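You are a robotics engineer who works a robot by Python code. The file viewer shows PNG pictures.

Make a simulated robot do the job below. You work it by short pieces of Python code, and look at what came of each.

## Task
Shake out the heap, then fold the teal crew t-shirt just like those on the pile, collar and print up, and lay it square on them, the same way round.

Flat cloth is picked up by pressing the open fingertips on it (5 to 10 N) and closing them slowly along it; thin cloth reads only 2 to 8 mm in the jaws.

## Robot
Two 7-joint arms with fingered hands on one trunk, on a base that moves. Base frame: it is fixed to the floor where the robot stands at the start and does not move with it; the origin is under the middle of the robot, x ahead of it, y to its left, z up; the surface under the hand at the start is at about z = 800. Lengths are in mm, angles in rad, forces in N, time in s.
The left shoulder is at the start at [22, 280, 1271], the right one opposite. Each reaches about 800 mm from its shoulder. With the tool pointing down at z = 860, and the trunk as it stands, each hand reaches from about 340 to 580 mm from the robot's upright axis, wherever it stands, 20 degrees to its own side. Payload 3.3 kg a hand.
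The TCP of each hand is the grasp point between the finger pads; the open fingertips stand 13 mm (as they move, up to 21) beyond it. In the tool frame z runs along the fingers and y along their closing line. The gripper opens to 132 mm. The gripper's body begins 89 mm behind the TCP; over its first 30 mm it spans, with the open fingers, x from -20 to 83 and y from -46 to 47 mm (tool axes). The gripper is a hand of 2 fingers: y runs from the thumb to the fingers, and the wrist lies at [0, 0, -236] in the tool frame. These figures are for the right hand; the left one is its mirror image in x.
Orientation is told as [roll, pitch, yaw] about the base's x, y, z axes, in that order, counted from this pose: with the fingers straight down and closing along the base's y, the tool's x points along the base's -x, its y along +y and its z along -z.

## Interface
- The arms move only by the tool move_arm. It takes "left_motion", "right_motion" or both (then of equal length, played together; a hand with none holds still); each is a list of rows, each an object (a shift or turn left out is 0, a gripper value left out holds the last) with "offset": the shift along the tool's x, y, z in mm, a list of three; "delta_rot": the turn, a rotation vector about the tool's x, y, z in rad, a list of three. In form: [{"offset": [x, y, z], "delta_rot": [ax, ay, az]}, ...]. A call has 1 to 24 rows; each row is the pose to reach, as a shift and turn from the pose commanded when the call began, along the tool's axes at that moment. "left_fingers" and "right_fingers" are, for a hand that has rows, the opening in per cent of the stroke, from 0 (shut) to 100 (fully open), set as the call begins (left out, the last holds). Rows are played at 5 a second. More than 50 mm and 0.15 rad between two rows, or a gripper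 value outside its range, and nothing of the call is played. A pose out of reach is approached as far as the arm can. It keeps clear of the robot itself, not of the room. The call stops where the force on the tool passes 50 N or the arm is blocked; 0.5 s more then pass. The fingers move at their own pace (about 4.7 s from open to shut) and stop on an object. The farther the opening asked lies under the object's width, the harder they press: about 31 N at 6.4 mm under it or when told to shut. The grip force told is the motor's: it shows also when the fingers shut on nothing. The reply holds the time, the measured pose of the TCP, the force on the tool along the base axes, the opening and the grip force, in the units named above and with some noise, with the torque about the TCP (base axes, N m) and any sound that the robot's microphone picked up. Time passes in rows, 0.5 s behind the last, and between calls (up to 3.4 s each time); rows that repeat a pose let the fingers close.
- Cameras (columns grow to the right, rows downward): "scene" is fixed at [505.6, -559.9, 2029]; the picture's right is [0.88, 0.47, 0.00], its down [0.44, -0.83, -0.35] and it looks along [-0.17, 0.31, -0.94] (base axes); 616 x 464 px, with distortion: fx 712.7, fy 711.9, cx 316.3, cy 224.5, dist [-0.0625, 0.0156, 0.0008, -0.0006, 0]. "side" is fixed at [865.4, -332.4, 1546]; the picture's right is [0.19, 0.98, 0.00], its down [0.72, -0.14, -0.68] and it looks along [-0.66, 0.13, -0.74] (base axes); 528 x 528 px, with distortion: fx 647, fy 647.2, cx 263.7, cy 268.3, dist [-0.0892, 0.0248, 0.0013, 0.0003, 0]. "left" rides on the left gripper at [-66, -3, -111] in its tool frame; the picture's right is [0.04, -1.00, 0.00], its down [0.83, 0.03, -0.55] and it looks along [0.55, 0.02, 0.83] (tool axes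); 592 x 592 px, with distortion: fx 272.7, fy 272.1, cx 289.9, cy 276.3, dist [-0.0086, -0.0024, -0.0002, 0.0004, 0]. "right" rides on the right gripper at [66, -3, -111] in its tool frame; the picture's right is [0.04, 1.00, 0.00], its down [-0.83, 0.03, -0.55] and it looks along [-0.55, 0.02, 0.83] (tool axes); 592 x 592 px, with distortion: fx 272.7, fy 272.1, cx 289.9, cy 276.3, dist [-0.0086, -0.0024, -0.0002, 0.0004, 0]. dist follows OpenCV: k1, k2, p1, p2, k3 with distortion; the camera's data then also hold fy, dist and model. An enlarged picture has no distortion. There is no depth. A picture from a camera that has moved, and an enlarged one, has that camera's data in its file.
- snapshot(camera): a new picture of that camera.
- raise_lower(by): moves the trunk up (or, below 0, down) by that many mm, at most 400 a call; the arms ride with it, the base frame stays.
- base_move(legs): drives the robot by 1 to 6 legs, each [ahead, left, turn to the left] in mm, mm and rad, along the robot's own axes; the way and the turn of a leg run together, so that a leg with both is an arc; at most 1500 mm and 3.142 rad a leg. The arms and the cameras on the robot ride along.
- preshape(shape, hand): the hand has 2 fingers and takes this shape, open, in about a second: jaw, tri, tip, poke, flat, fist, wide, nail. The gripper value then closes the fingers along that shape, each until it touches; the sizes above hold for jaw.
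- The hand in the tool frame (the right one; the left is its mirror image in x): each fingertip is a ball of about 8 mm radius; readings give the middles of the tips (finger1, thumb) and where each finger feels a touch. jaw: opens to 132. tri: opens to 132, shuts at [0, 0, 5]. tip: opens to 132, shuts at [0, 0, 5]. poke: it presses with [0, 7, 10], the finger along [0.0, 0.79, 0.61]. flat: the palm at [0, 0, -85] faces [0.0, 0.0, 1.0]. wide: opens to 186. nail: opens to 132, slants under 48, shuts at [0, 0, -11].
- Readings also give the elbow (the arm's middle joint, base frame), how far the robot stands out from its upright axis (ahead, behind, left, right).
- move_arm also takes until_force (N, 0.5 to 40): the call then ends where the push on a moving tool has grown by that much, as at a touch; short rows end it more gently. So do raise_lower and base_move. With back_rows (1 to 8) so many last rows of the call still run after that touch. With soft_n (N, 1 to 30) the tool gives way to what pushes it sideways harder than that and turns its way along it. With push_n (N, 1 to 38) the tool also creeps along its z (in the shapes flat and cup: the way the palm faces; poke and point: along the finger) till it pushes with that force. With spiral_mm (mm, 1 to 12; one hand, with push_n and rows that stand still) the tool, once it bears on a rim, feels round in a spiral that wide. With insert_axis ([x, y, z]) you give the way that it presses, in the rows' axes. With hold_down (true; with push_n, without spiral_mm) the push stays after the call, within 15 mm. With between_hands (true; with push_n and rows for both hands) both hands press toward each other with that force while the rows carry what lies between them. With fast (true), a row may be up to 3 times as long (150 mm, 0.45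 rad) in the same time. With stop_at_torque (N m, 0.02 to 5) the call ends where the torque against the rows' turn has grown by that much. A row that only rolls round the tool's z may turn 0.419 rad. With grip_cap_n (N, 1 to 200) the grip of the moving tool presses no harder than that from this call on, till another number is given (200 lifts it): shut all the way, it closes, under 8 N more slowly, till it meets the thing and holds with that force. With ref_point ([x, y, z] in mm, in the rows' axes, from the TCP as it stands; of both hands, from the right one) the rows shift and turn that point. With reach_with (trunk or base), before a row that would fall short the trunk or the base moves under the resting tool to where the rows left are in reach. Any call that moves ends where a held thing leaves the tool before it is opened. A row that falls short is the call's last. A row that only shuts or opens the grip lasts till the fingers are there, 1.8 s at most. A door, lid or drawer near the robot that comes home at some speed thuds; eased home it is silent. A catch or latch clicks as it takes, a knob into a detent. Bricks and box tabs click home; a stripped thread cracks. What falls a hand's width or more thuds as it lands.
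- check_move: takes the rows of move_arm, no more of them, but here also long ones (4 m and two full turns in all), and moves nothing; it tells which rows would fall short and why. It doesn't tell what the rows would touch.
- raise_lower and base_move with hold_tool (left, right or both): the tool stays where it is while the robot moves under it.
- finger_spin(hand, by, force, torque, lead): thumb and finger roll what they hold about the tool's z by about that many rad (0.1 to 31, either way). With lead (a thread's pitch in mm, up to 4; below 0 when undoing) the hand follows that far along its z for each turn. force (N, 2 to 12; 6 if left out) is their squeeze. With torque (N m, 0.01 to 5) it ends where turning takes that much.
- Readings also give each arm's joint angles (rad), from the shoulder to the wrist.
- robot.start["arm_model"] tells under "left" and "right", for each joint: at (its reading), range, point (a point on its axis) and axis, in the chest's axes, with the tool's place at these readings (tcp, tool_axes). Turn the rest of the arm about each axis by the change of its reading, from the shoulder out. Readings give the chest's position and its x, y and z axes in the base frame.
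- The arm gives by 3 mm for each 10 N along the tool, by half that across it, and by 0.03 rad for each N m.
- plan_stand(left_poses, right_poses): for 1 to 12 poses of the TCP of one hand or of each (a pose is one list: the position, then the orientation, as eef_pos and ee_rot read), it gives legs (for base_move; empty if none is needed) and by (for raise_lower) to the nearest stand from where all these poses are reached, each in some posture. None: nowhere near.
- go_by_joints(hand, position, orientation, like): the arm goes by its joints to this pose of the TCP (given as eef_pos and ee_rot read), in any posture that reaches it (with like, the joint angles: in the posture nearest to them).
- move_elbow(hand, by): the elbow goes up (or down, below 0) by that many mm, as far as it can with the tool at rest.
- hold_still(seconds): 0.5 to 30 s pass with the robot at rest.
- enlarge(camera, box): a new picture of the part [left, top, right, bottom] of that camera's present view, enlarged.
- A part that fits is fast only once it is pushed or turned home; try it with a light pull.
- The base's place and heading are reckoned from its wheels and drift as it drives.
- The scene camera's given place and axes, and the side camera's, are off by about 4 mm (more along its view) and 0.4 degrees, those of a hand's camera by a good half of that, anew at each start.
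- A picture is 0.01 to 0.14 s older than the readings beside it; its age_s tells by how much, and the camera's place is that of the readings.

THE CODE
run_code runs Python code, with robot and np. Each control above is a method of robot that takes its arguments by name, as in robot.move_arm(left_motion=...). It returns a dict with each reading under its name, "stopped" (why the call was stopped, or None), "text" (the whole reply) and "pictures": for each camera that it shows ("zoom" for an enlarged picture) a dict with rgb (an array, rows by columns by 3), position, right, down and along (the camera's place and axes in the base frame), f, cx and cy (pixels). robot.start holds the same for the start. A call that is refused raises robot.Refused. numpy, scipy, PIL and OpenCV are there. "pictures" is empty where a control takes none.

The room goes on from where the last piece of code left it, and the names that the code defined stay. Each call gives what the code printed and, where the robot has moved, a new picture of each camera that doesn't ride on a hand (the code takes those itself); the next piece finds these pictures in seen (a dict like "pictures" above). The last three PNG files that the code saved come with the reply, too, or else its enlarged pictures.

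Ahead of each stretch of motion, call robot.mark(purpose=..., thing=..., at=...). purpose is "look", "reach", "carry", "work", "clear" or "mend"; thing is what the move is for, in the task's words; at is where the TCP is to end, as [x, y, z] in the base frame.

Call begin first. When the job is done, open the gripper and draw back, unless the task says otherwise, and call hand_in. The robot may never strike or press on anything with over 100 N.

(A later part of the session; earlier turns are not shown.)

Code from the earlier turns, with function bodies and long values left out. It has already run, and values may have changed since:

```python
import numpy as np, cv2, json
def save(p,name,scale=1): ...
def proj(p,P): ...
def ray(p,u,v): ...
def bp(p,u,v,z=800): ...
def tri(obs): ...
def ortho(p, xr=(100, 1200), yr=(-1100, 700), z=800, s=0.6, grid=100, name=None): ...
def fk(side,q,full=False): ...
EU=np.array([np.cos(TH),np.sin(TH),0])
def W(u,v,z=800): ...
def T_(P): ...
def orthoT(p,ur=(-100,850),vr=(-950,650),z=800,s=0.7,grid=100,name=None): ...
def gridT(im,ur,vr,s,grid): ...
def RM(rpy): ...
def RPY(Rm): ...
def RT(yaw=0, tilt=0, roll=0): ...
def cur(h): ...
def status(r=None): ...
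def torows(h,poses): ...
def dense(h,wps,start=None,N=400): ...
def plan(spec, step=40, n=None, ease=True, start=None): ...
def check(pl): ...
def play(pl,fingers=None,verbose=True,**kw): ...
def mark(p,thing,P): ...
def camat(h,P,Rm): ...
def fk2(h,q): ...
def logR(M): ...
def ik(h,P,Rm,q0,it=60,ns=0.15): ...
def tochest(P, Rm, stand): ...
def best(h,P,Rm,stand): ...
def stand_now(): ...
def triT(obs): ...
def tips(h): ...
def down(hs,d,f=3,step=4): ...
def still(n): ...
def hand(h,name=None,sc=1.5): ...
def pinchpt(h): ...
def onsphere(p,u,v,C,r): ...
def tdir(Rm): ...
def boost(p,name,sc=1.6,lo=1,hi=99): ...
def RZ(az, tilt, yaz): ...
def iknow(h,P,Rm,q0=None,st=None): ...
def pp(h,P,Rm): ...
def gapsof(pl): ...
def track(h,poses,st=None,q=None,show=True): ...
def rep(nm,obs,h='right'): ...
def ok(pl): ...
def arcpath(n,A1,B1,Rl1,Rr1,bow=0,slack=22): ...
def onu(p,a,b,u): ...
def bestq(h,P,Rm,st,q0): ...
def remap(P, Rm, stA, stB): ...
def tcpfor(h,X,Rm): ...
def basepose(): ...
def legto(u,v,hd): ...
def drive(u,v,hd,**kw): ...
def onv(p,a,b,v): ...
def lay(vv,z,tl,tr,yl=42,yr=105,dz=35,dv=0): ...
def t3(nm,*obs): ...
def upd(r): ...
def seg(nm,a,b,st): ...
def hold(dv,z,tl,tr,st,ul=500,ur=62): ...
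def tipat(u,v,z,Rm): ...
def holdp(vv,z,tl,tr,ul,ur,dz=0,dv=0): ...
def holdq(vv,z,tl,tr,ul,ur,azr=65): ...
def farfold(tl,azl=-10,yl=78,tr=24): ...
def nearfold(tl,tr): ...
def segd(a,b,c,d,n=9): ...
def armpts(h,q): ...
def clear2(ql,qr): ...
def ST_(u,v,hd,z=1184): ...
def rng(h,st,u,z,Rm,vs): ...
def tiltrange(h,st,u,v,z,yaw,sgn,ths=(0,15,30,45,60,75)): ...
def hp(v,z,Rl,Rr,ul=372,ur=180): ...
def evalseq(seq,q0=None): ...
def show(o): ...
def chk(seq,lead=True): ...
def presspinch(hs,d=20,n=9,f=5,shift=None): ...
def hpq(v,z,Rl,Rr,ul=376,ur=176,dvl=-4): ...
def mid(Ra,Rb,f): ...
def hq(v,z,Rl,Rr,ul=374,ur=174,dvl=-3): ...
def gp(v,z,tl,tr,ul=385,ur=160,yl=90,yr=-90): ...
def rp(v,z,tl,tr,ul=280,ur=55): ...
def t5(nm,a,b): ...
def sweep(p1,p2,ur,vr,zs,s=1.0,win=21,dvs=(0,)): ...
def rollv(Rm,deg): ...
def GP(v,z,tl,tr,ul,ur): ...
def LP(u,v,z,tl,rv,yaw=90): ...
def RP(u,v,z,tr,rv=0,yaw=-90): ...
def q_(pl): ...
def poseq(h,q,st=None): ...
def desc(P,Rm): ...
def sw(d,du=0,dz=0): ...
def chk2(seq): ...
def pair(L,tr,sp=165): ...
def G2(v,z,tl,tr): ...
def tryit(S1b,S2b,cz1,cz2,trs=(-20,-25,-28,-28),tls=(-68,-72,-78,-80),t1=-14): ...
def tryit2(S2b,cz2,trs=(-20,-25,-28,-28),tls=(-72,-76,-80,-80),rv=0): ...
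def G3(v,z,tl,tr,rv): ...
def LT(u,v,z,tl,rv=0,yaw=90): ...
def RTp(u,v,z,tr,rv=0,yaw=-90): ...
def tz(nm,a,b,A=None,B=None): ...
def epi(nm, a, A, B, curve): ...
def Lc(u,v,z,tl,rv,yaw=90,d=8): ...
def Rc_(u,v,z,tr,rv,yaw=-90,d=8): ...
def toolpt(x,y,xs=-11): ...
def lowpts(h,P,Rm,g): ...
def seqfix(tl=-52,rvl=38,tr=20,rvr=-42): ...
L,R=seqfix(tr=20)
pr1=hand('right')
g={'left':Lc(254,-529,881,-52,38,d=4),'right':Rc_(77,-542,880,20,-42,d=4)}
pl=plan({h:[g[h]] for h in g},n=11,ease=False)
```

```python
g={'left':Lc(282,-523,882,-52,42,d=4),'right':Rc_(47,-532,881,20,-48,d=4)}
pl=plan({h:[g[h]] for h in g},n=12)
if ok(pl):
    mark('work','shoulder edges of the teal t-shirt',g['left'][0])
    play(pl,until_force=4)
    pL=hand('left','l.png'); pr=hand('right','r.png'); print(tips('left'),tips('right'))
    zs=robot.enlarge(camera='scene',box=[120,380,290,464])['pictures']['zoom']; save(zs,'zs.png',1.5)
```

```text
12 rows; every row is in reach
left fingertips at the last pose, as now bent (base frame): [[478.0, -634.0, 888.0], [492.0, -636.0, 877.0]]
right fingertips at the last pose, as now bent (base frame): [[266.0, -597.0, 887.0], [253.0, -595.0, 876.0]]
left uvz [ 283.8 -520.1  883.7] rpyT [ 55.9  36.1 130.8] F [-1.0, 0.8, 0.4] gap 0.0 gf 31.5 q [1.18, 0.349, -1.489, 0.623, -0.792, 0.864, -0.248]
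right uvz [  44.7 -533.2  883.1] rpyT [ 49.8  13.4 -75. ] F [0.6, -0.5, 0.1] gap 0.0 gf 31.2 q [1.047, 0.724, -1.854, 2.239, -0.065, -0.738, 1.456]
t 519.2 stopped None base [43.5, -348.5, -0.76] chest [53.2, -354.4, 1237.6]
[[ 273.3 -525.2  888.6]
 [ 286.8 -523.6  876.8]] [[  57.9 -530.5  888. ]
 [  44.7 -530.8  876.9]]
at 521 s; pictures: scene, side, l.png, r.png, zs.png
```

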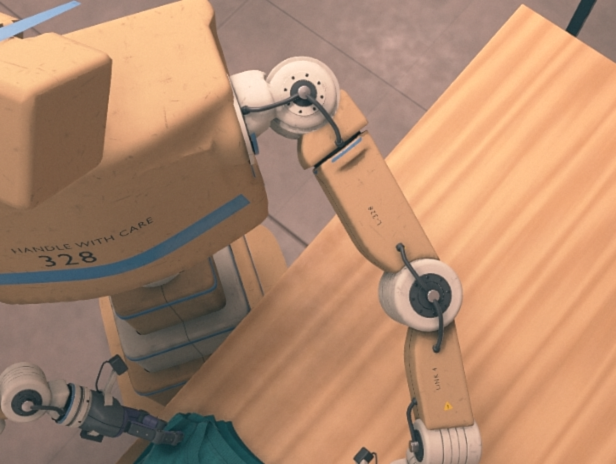

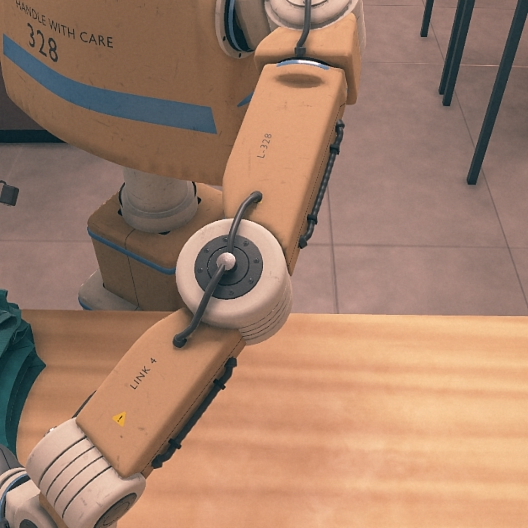

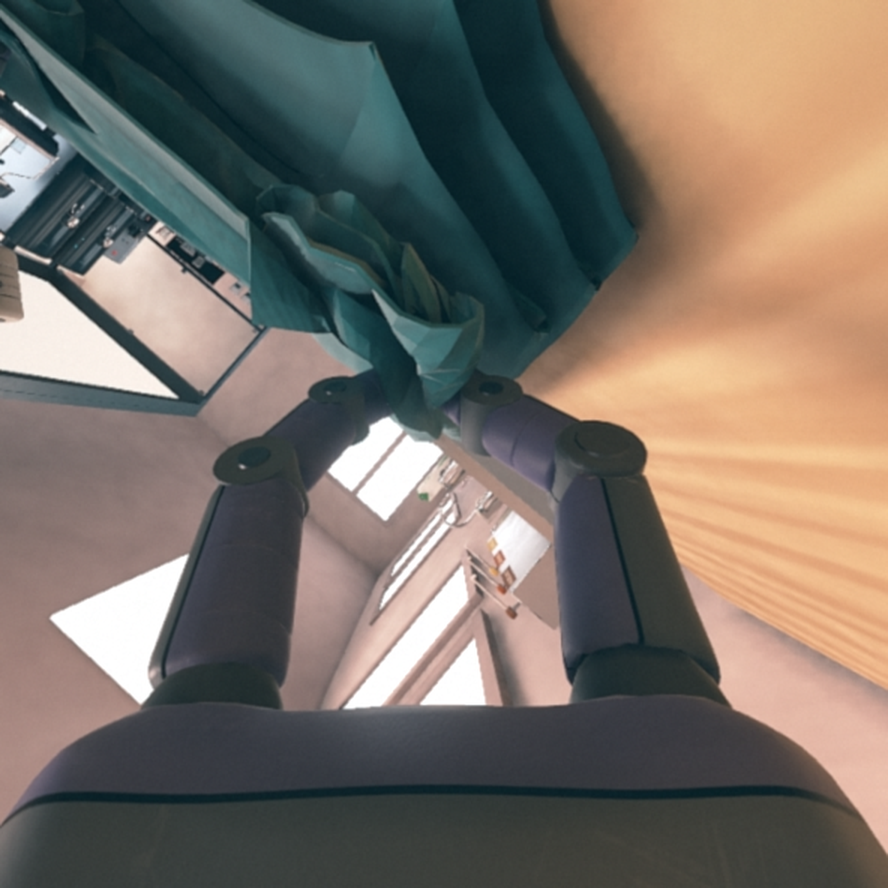

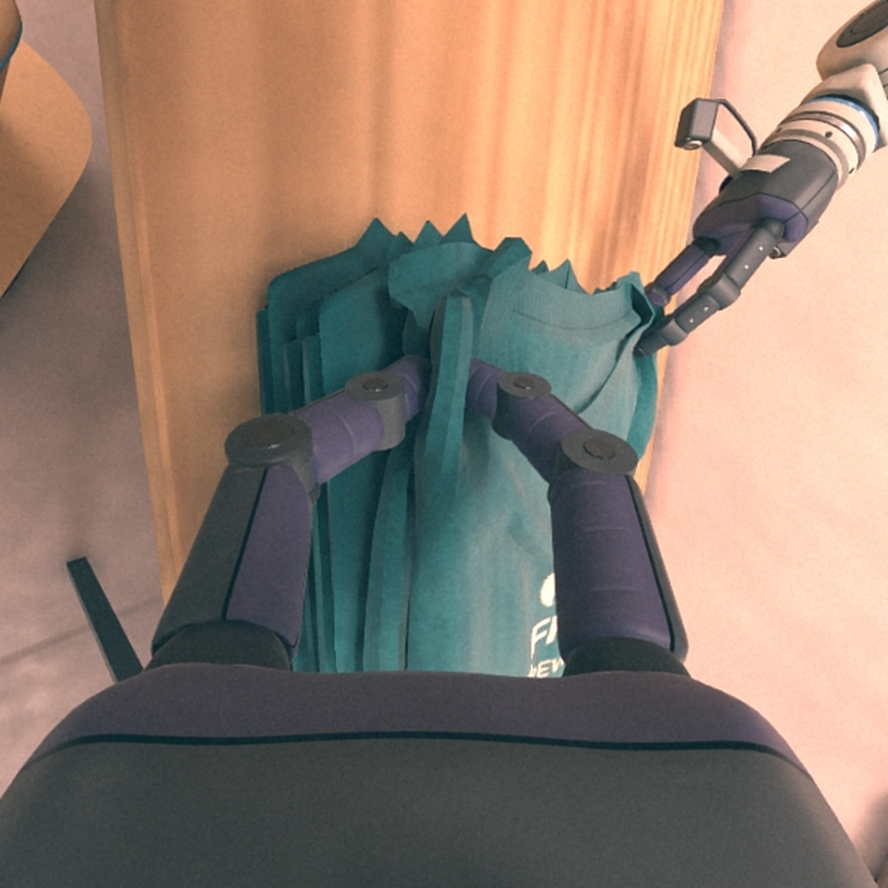

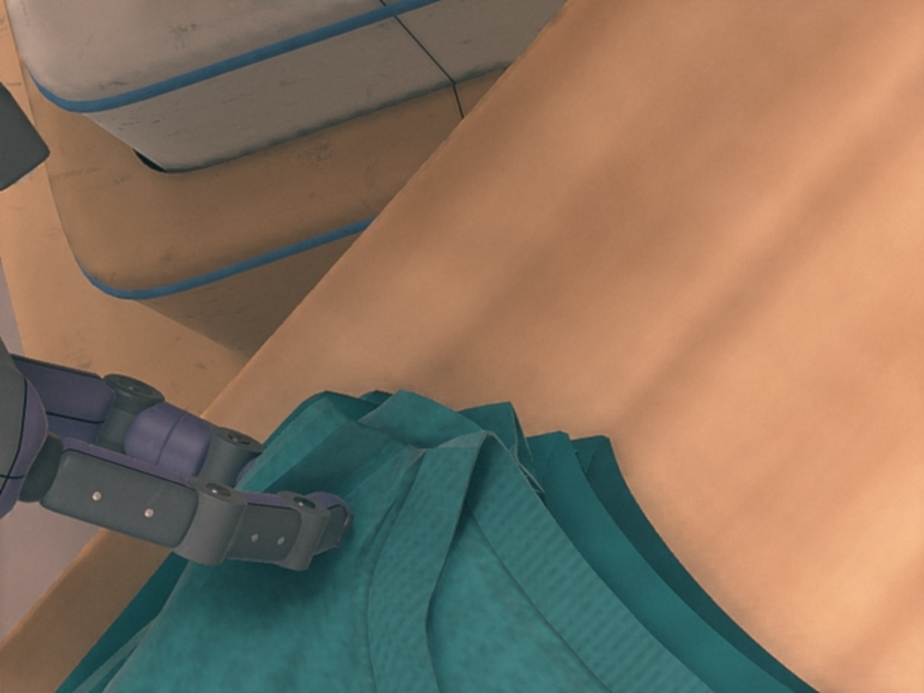

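```python
a={'left':Lc(285,-523,883,-52,42,d=4),'right':Rc_(44,-532,882,20,-48,d=4)}
b={'left':Lc(316,-518,888,-54,42,d=4),'right':Rc_(8,-532,886,20,-48,d=4)}
p0=plan({h:[a[h]] for h in a},n=5); p1=plan({h:[b[h]] for h in a},n=6,start=a)
plA={h:p0[h]+p1[h] for h in a}
plB=plan({'left':[Lc(322,-505,935,-50,32),Lc(310,-470,1020,-35,10)],'right':[Rc_(10,-540,940,20,-40),Rc_(60,-570,1020,20,-18),Rc_(120,-590,1055,20,0)]},step=28,start=b)
if ok({h:plA[h]+plB[h] for h in a}):
    mark('clear','folded teal t-shirt',plB['right'][-1][0])
    play(plA,fingers={'left':26,'right':26})
    play(plB,fingers={'left':90,'right':100})
    pL=hand('left'); pr=hand('right')
    zl=robot.enlarge(camera='left',box=[20,50,340,330])['pictures']['zoom']; save(zl,'zl.png',1.5)
    zr=robot.enlarge(camera='right',box=[170,110,470,410])['pictures']['zoom']; save(zr,'zr.png',1.5)
    orthoT(pr,ur=(-50,400),vr=(-900,-400),z=865,s=1.8,grid=50,name='o.png')
```

```text
23 rows; every row is in reach
left fingertips at the last pose, as now bent (base frame): [[515.0, -585.0, 1024.0], [533.0, -588.0, 1021.0]]
right fingertips at the last pose, as now bent (base frame): [[326.0, -670.0, 1056.0], [309.0, -667.0, 1058.0]]
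left uvz [ 317.7 -514.9  889.5] rpyT [ 56.5  36.7 132.2] F [-0.2, 1.2, 0.4] gap 34.2 gf 0.0 q [1.227, 0.237, -1.752, 0.332, -0.55, 1.161, -0.058]
right uvz [   4.8 -533.6  889.1] rpyT [ 50.1  13.1 -74.9] F [0.2, 0.1, -0.2] gap 35.8 gf 0.0 q [0.972, 0.827, -1.901, 2.368, 0.084, -0.785, 1.269]
t 524.9 stopped None base [43.5, -348.5, -0.76] chest [53.0, -354.3, 1237.8]
left uvz [ 311.4 -464.2 1026.1] rpyT [12.6 34.6 97.4] F [0.0, 0.8, 0.3] gap 118.4 gf 0.2 q [1.532, 0.63, -1.271, 1.372, -1.264, 0.213, -0.175]
right uvz [ 122.  -591.6 1061.9] rpyT [ -0.1  19.9 -89.9] F [0.0, -0.2, -0.3] gap 130.2 gf 0.1 q [2.07, 0.068, -1.998, 1.246, -1.077, 0.85, 2.334]
t 528.3 stopped None base [43.5, -348.5, -0.758] chest [54.8, -353.9, 1236.6]
at 528 s; pictures: scene, side, zl.png, zr.png, o.png
```

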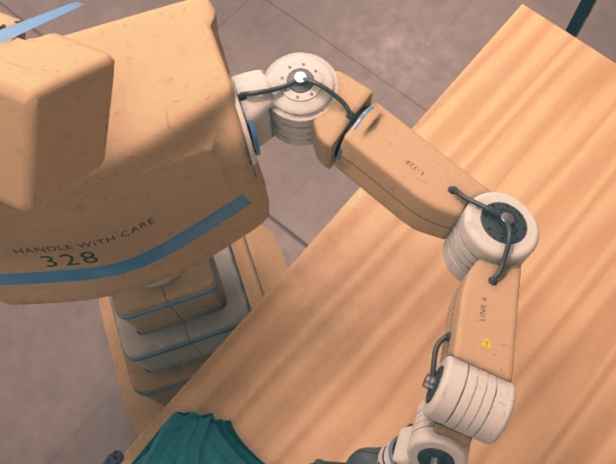

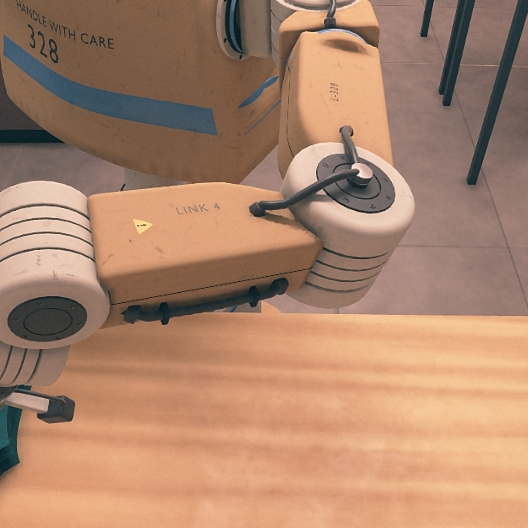

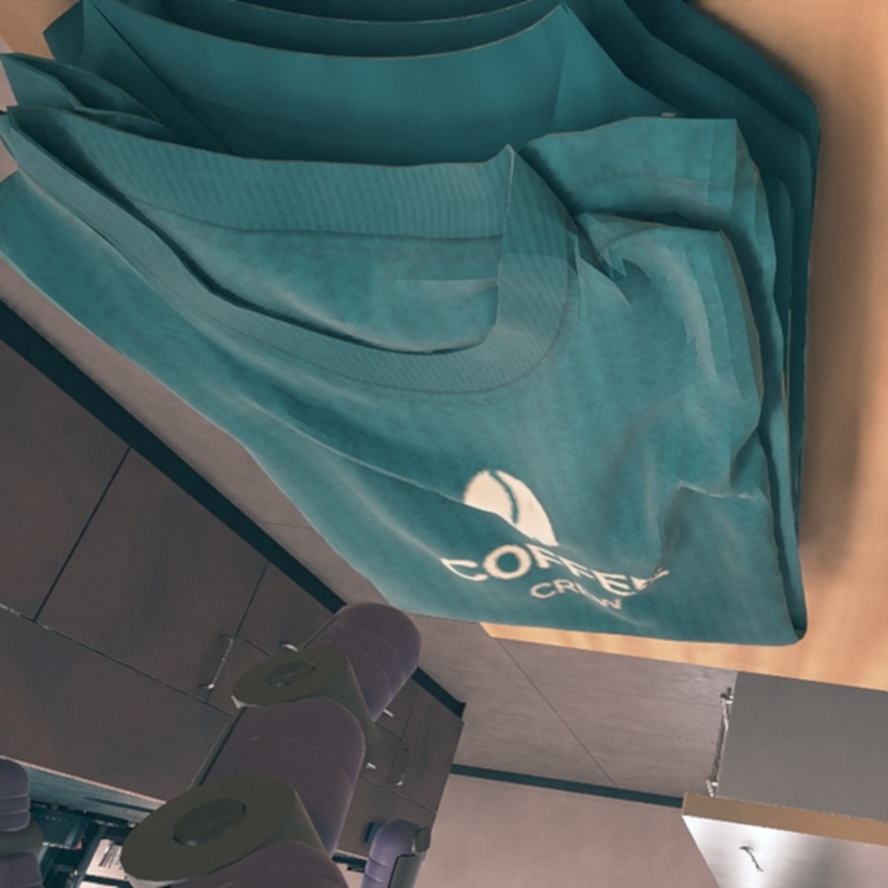

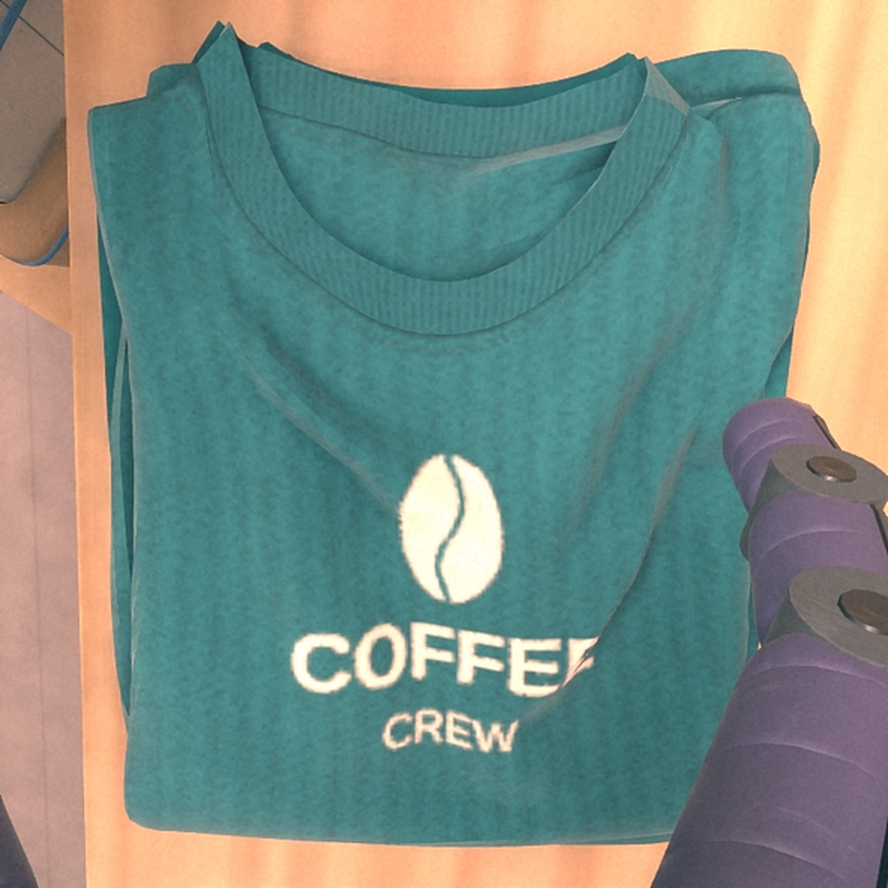

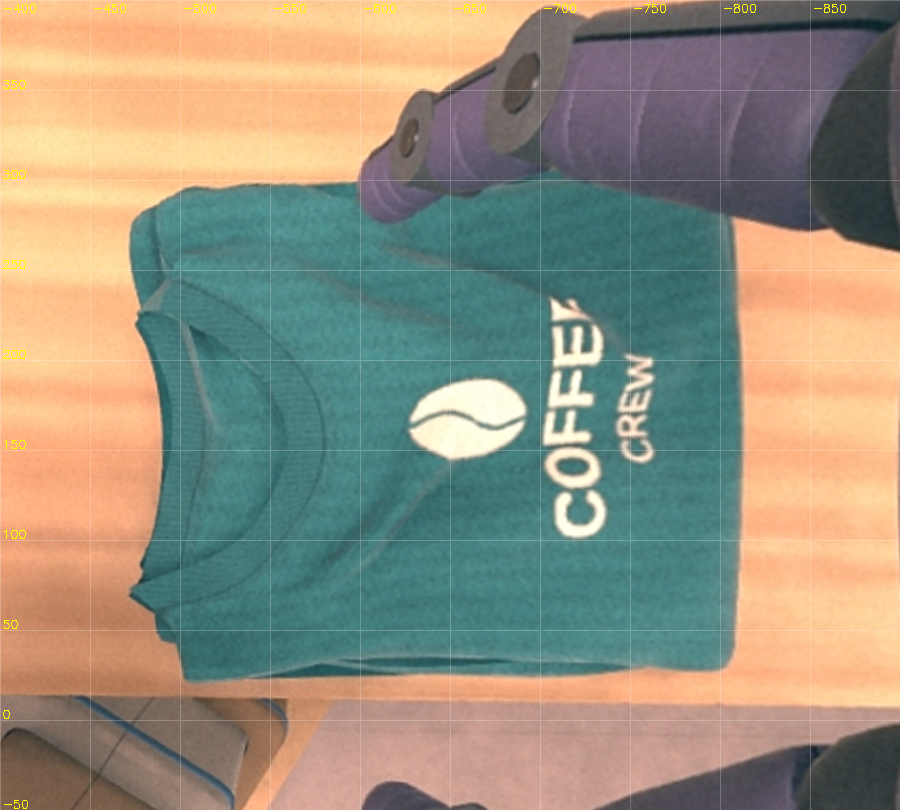

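```python
tz('near neck',(8,112),(228,22)); tz('far neck',(509,144),(646,56))
tz('far shoulder top',(722,232),(803,95)); tz('far under corner',(738,120),(790,60))
tz('bean top',(488,470),(447,453)); tz('bean bottom',(553,543),(447,603)); tz('C left',(443,560),(291,655)); tz('W end',(618,607),(515,750))
tz('collar front',(420,354),(430,281)); tz('collar front outer',(450,392),(432,334))
tz('pile neckF top',(563,3),(632,53))
for nm,x,y in [('far fold corner',805,635),('far edge',790,470),('fold mid',640,638)]:
    print(nm,[T_(bp(zl,x/1.5,y/1.5,z)).round(0).tolist() for z in (850,860,870)])
for nm,x,y in [('near fold corner',128,820),('fold mid',450,845),('near shoulder',89,110),('near edge',132,560)]:
    print(nm,[T_(bp(zr,x/1.5,y/1.5,z)).round(0).tolist() for z in (850,865,880,895)])
zs=robot.enlarge(camera='scene',box=[120,380,290,464])['pictures']['zoom']; save(zs,'zs.png',1.5)
save(pL,'l.png',1.5); save(pr,'r.png',1.5)
```

```text
near neck [  76. -477.  886.] [0.4 0.4]
far neck [ 221. -480.  880.] [0.4 0.4]
far shoulder top [ 278. -493.  886.] [2.6 2.6]
far under corner [ 281. -476.  866.] [1.8 1.8]
bean top [ 162. -624.  885.] [0.7 0.7]
bean bottom [ 169. -690.  879.] [3.8 3.8]
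C left [ 104. -708.  890.] [1. 1.]
W end [ 199. -749.  886.] [0. 0.]
collar front [ 153. -561.  878.] [2.9 2.9]
collar front outer [ 156. -581.  877.] [3.7 3.7]
pile neckF top [ 230. -468.  839.] [0.1 0.1]
far fold corner [[312.0, -832.0, 850.0], [313.0, -810.0, 860.0], [313.0, -789.0, 870.0]]
far edge [[298.0, -646.0, 850.0], [299.0, -633.0, 860.0], [300.0, -619.0, 870.0]]
fold mid [[182.0, -877.0, 850.0], [189.0, -853.0, 860.0], [195.0, -830.0, 870.0]]
near fold corner [[25.0, -815.0, 850.0], [29.0, -804.0, 865.0], [33.0, -793.0, 880.0], [38.0, -782.0, 895.0]]
fold mid [[181.0, -824.0, 850.0], [178.0, -812.0, 865.0], [175.0, -801.0, 880.0], [173.0, -790.0, 895.0]]
near shoulder [[18.0, -501.0, 850.0], [22.0, -504.0, 865.0], [27.0, -506.0, 880.0], [31.0, -509.0, 895.0]]
near edge [[30.0, -684.0, 850.0], [34.0, -678.0, 865.0], [38.0, -673.0, 880.0], [42.0, -668.0, 895.0]]
at 528 s; pictures: zs.png, l.png, r.png
```

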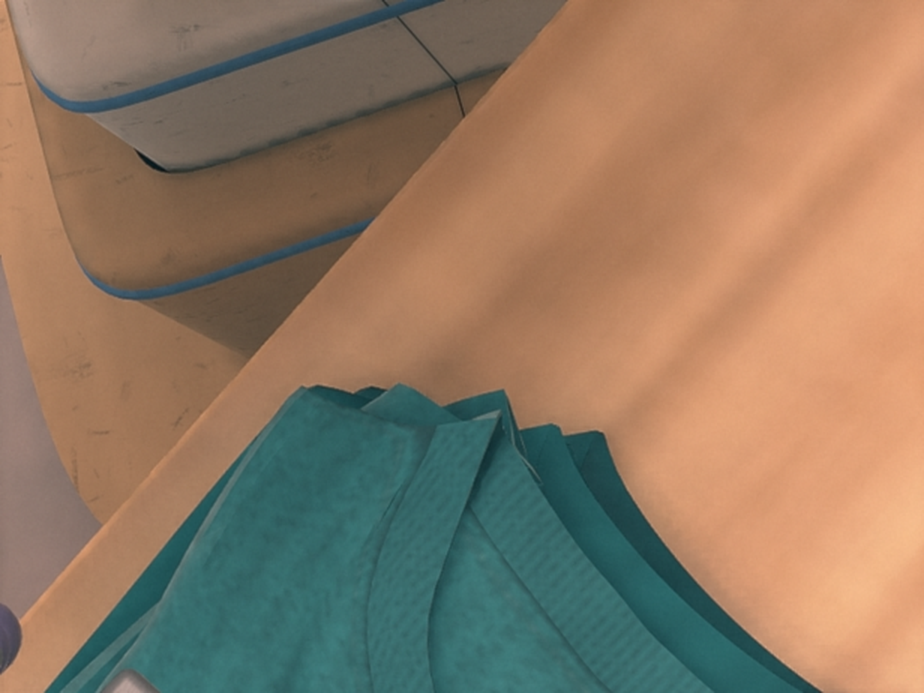

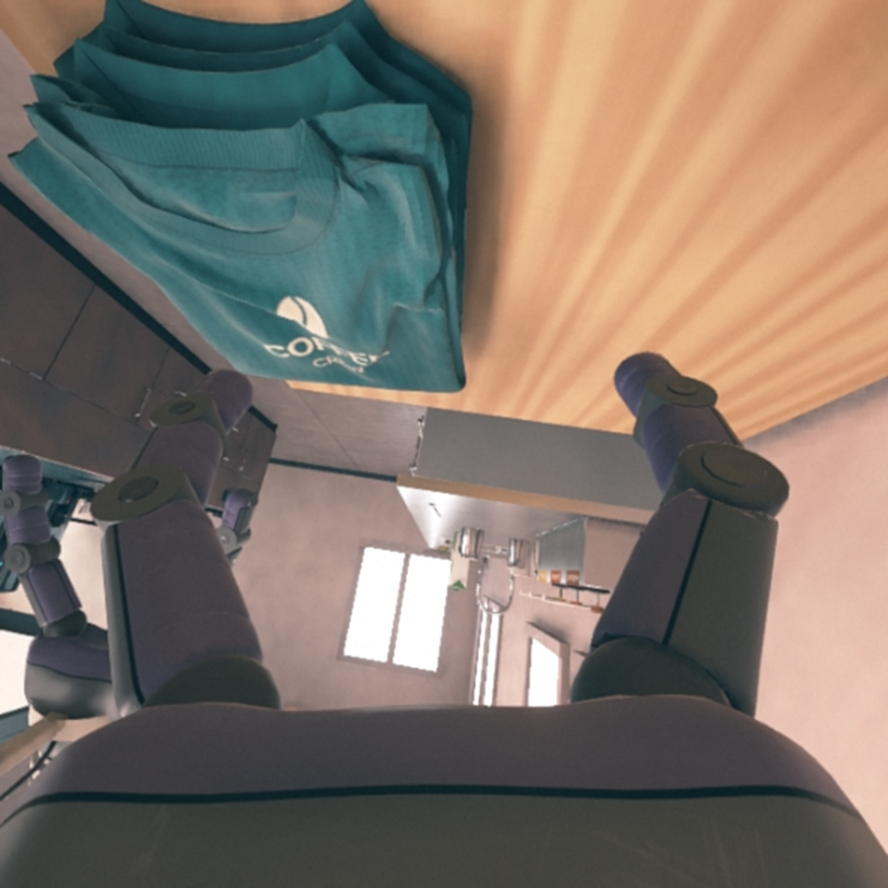

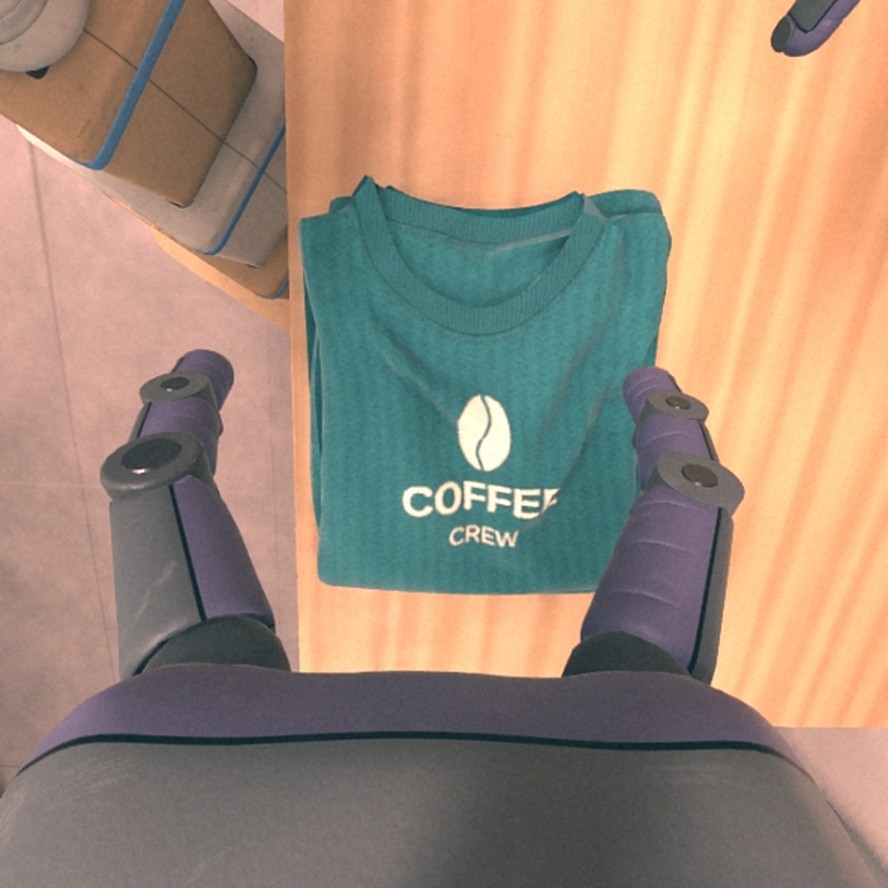

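```python
t5('near shoulder',(9,155),(300,218)); t5('near under',(33,76),(362,178)); t5('pile neckN top',(77,40),(385,187))
tz('E top',(668,572),(592,640)); 
cl=[(680,484),(672,520),(662,565),(640,590)]
for a in [(690,440),(660,510),(635,570),(610,625)]: epi('ridge',a,zr,zl,cl)
cl=[(0,255),(60,305),(140,365),(240,440),(300,520),(400,610)]
for a in [(95,200),(112,290),(132,380),(132,500),(132,620),(126,750)]: epi('near edge',a,zr,zl,cl)
zs_=list(range(845,915,2))
q,dv,Z,M=sweep(pr,pL,(10,320),(-840,-460),zs_,s=1.0,win=25)
Zm=np.where(M>0.45,Z,np.nan)
print('rows: u from 305 down; cols: v from -475')
for i in range(15,305,30):
    print(320-i,' '.join(('%4d'%np.nanmedian(Zm[i-10:i+10,j-10:j+10]) if np.isfinite(Zm[i-10:i+10,j-10:j+10]).mean()>0.3 else '   .') for j in range(15,370,30)))
```

```text
near shoulder [  29. -507.  888.] [0.1 0.1]
near under [  68. -474.  867.] [0.1 0.1]
pile neckN top [  81. -472.  838.] [0.1 0.1]
E top [ 232. -704.  880.] [4.2 4.2]
ridge (690, 440) [ 254. -614.  887.] 0.3 [680. 484.]
ridge (660, 510) [ 247. -643.  885.] 0.0 [673. 514.]
ridge (635, 570) [ 240. -668.  884.] 0.1 [667. 541.]
ridge (610, 625) [ 234. -693.  881.] 0.0 [663. 560.]
near edge (95, 200) [  31. -538.  892.] 0.1 [ 51. 297.]
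near edge (112, 290) [  36. -568.  891.] 0.1 [132. 359.]
near edge (132, 380) [  42. -600.  889.] 0.1 [203. 412.]
near edge (132, 500) [  41. -646.  889.] 0.1 [268. 478.]
near edge (132, 620) [  41. -693.  894.] 0.5 [321. 539.]
near edge (126, 750) [  36. -753.  889.] 0.1 [368. 582.]
[(0, 0.493)]
rows: u from 305 down; cols: v from -475
305  845  855  857  857  857    .  851    .    .    .    .    .
275  845  905  905  871  877    .  867  869  853  881  857    .
245    .    .  887    .  883  895  891  885  887  873  879  879
215    .  897  879  875  891  891  891  891  891  885  881  881
185    .  849  893  885    .  885  889  887    .    .  883  881
155    .  895    .  883  881  885  885  881  877  885  885  883
125    .    .  885  883  885  895  889  889  891  885  887  887
95    .  885  889  887  895    .    .    .  891    .  889  899
65  865  887  885  891  893  891    .  893    .    .    .  885
35    .  855  891  903  881  889  875  877  875  903  865  889
at 528 s; pictures: none, as the robot has not moved
```

```python
print('start',T_([0,0,0]).round(0),'cabinet foot',T_(bp(seen['side'],60,143,0)).round(0))
u,v,hd=basepose()
cab=T_(bp(seen['side'],60,143,0))[0]
if cab<-900:
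    mark('clear','folded teal t-shirt on the pile',cur('right')[0]-EU*190)
    drive(u-190,v,hd); status()
pL=hand('left'); pr=hand('right','r.png')
orthoT(pr,ur=(-50,400),vr=(-900,-400),z=865,s=1.8,grid=50,name='o.png')
zs=robot.enlarge(camera='scene',box=[120,380,290,464])['pictures']['zoom']; save(zs,'zs.png',1.5)
```

```text
start [-324.    0.    0.] cabinet foot [-1499.  -994.     0.]
base [-394.4 -328.8  -32. ] None
left uvz [ 123.3 -459.5 1025.9] rpyT [12.6 34.6 97.5] F [0.1, 0.9, 0.5] gap 118.4 gf 0.2 q [1.532, 0.63, -1.271, 1.372, -1.264, 0.213, -0.175]
right uvz [ -65.8 -587.5 1061.6] rpyT [ -0.1  19.9 -89.6] F [0.0, 0.1, -0.1] gap 130.2 gf 0.1 q [2.07, 0.068, -1.998, 1.246, -1.077, 0.852, 2.334]
t 530.5 stopped None base [-135.8, -307.7, -0.762] chest [-129.5, -312.8, 1236.6]
at 531 s; pictures: scene, side, r.png, o.png, zs.png
```

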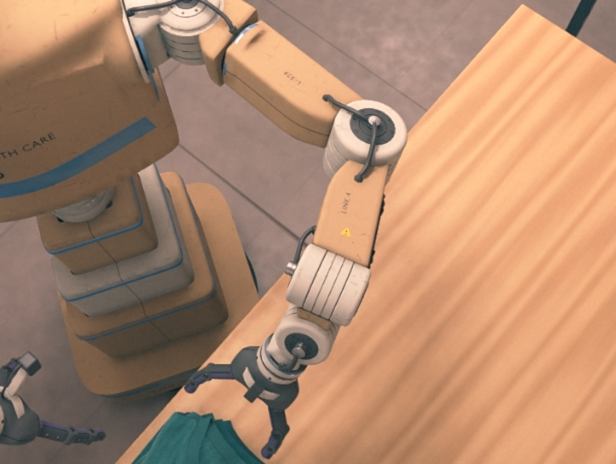

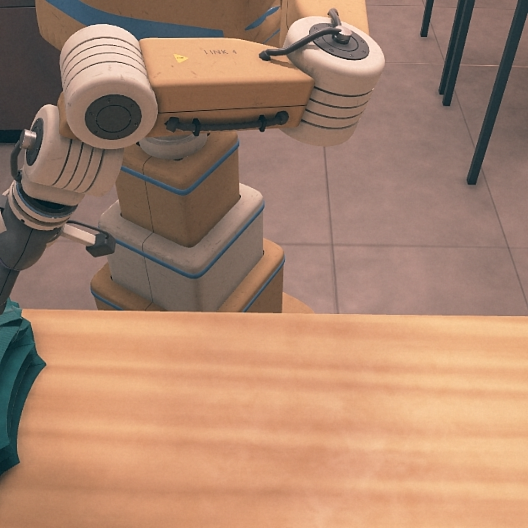

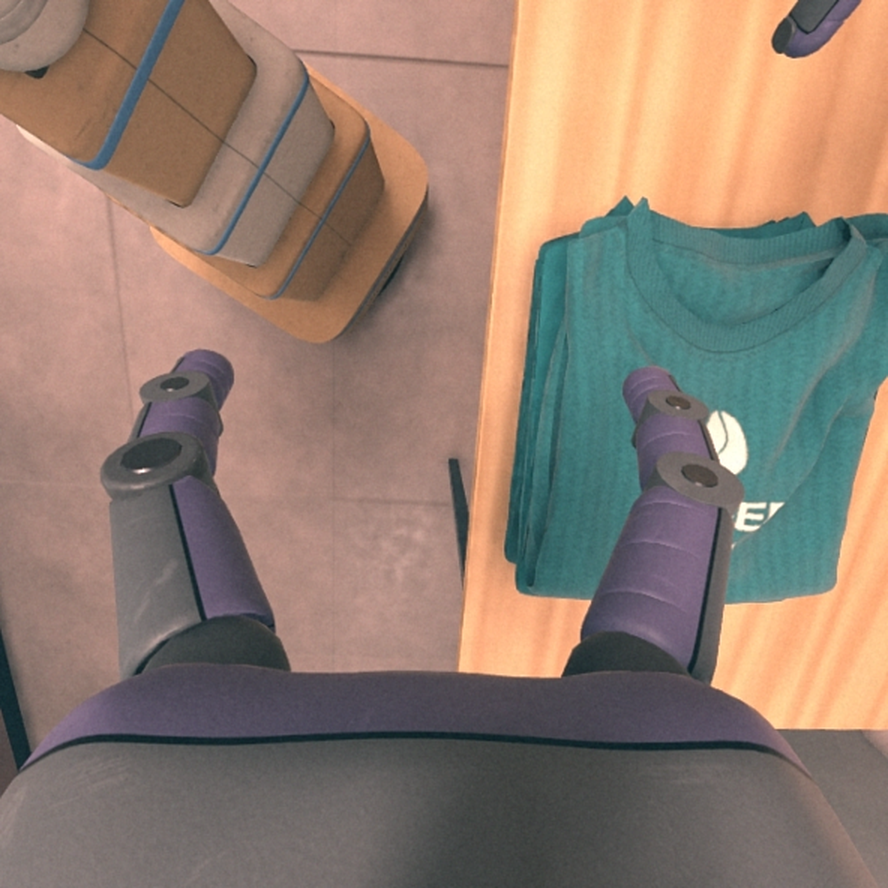

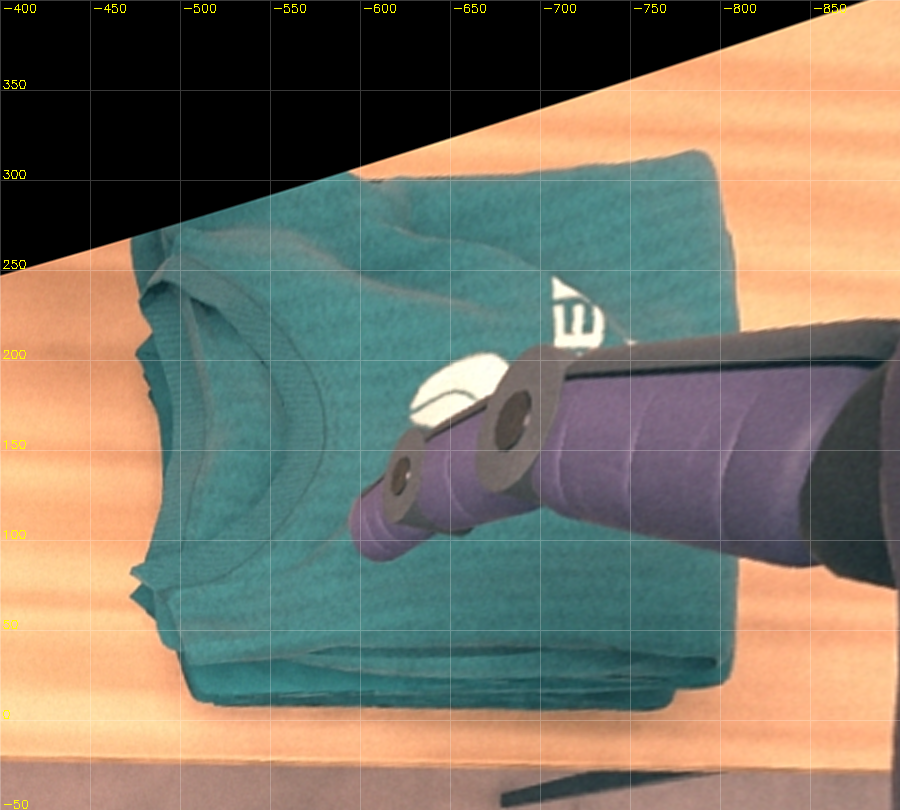

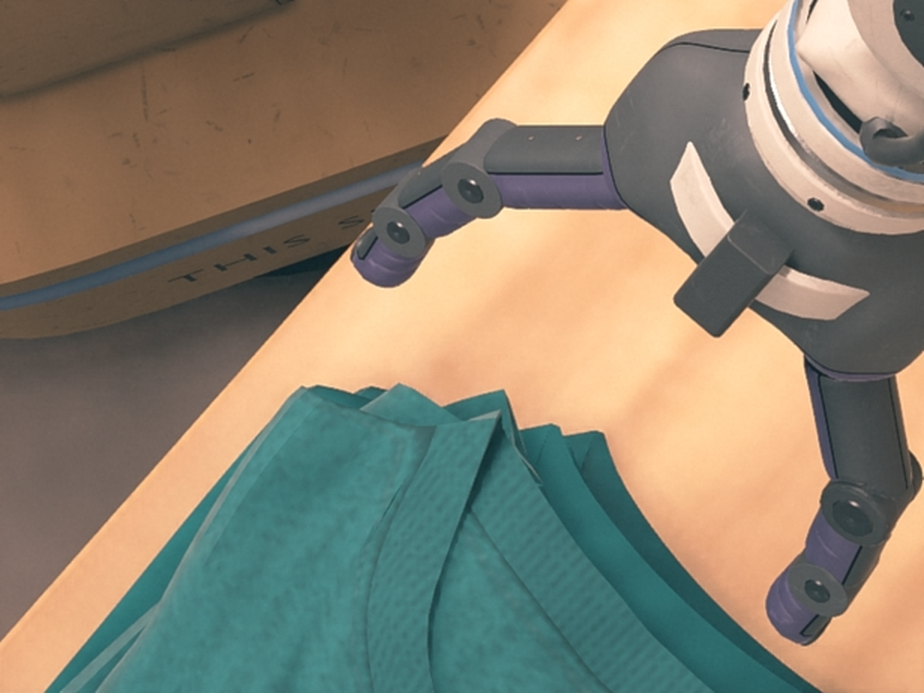

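Request:
hand_in()

```text
Handed in.
```

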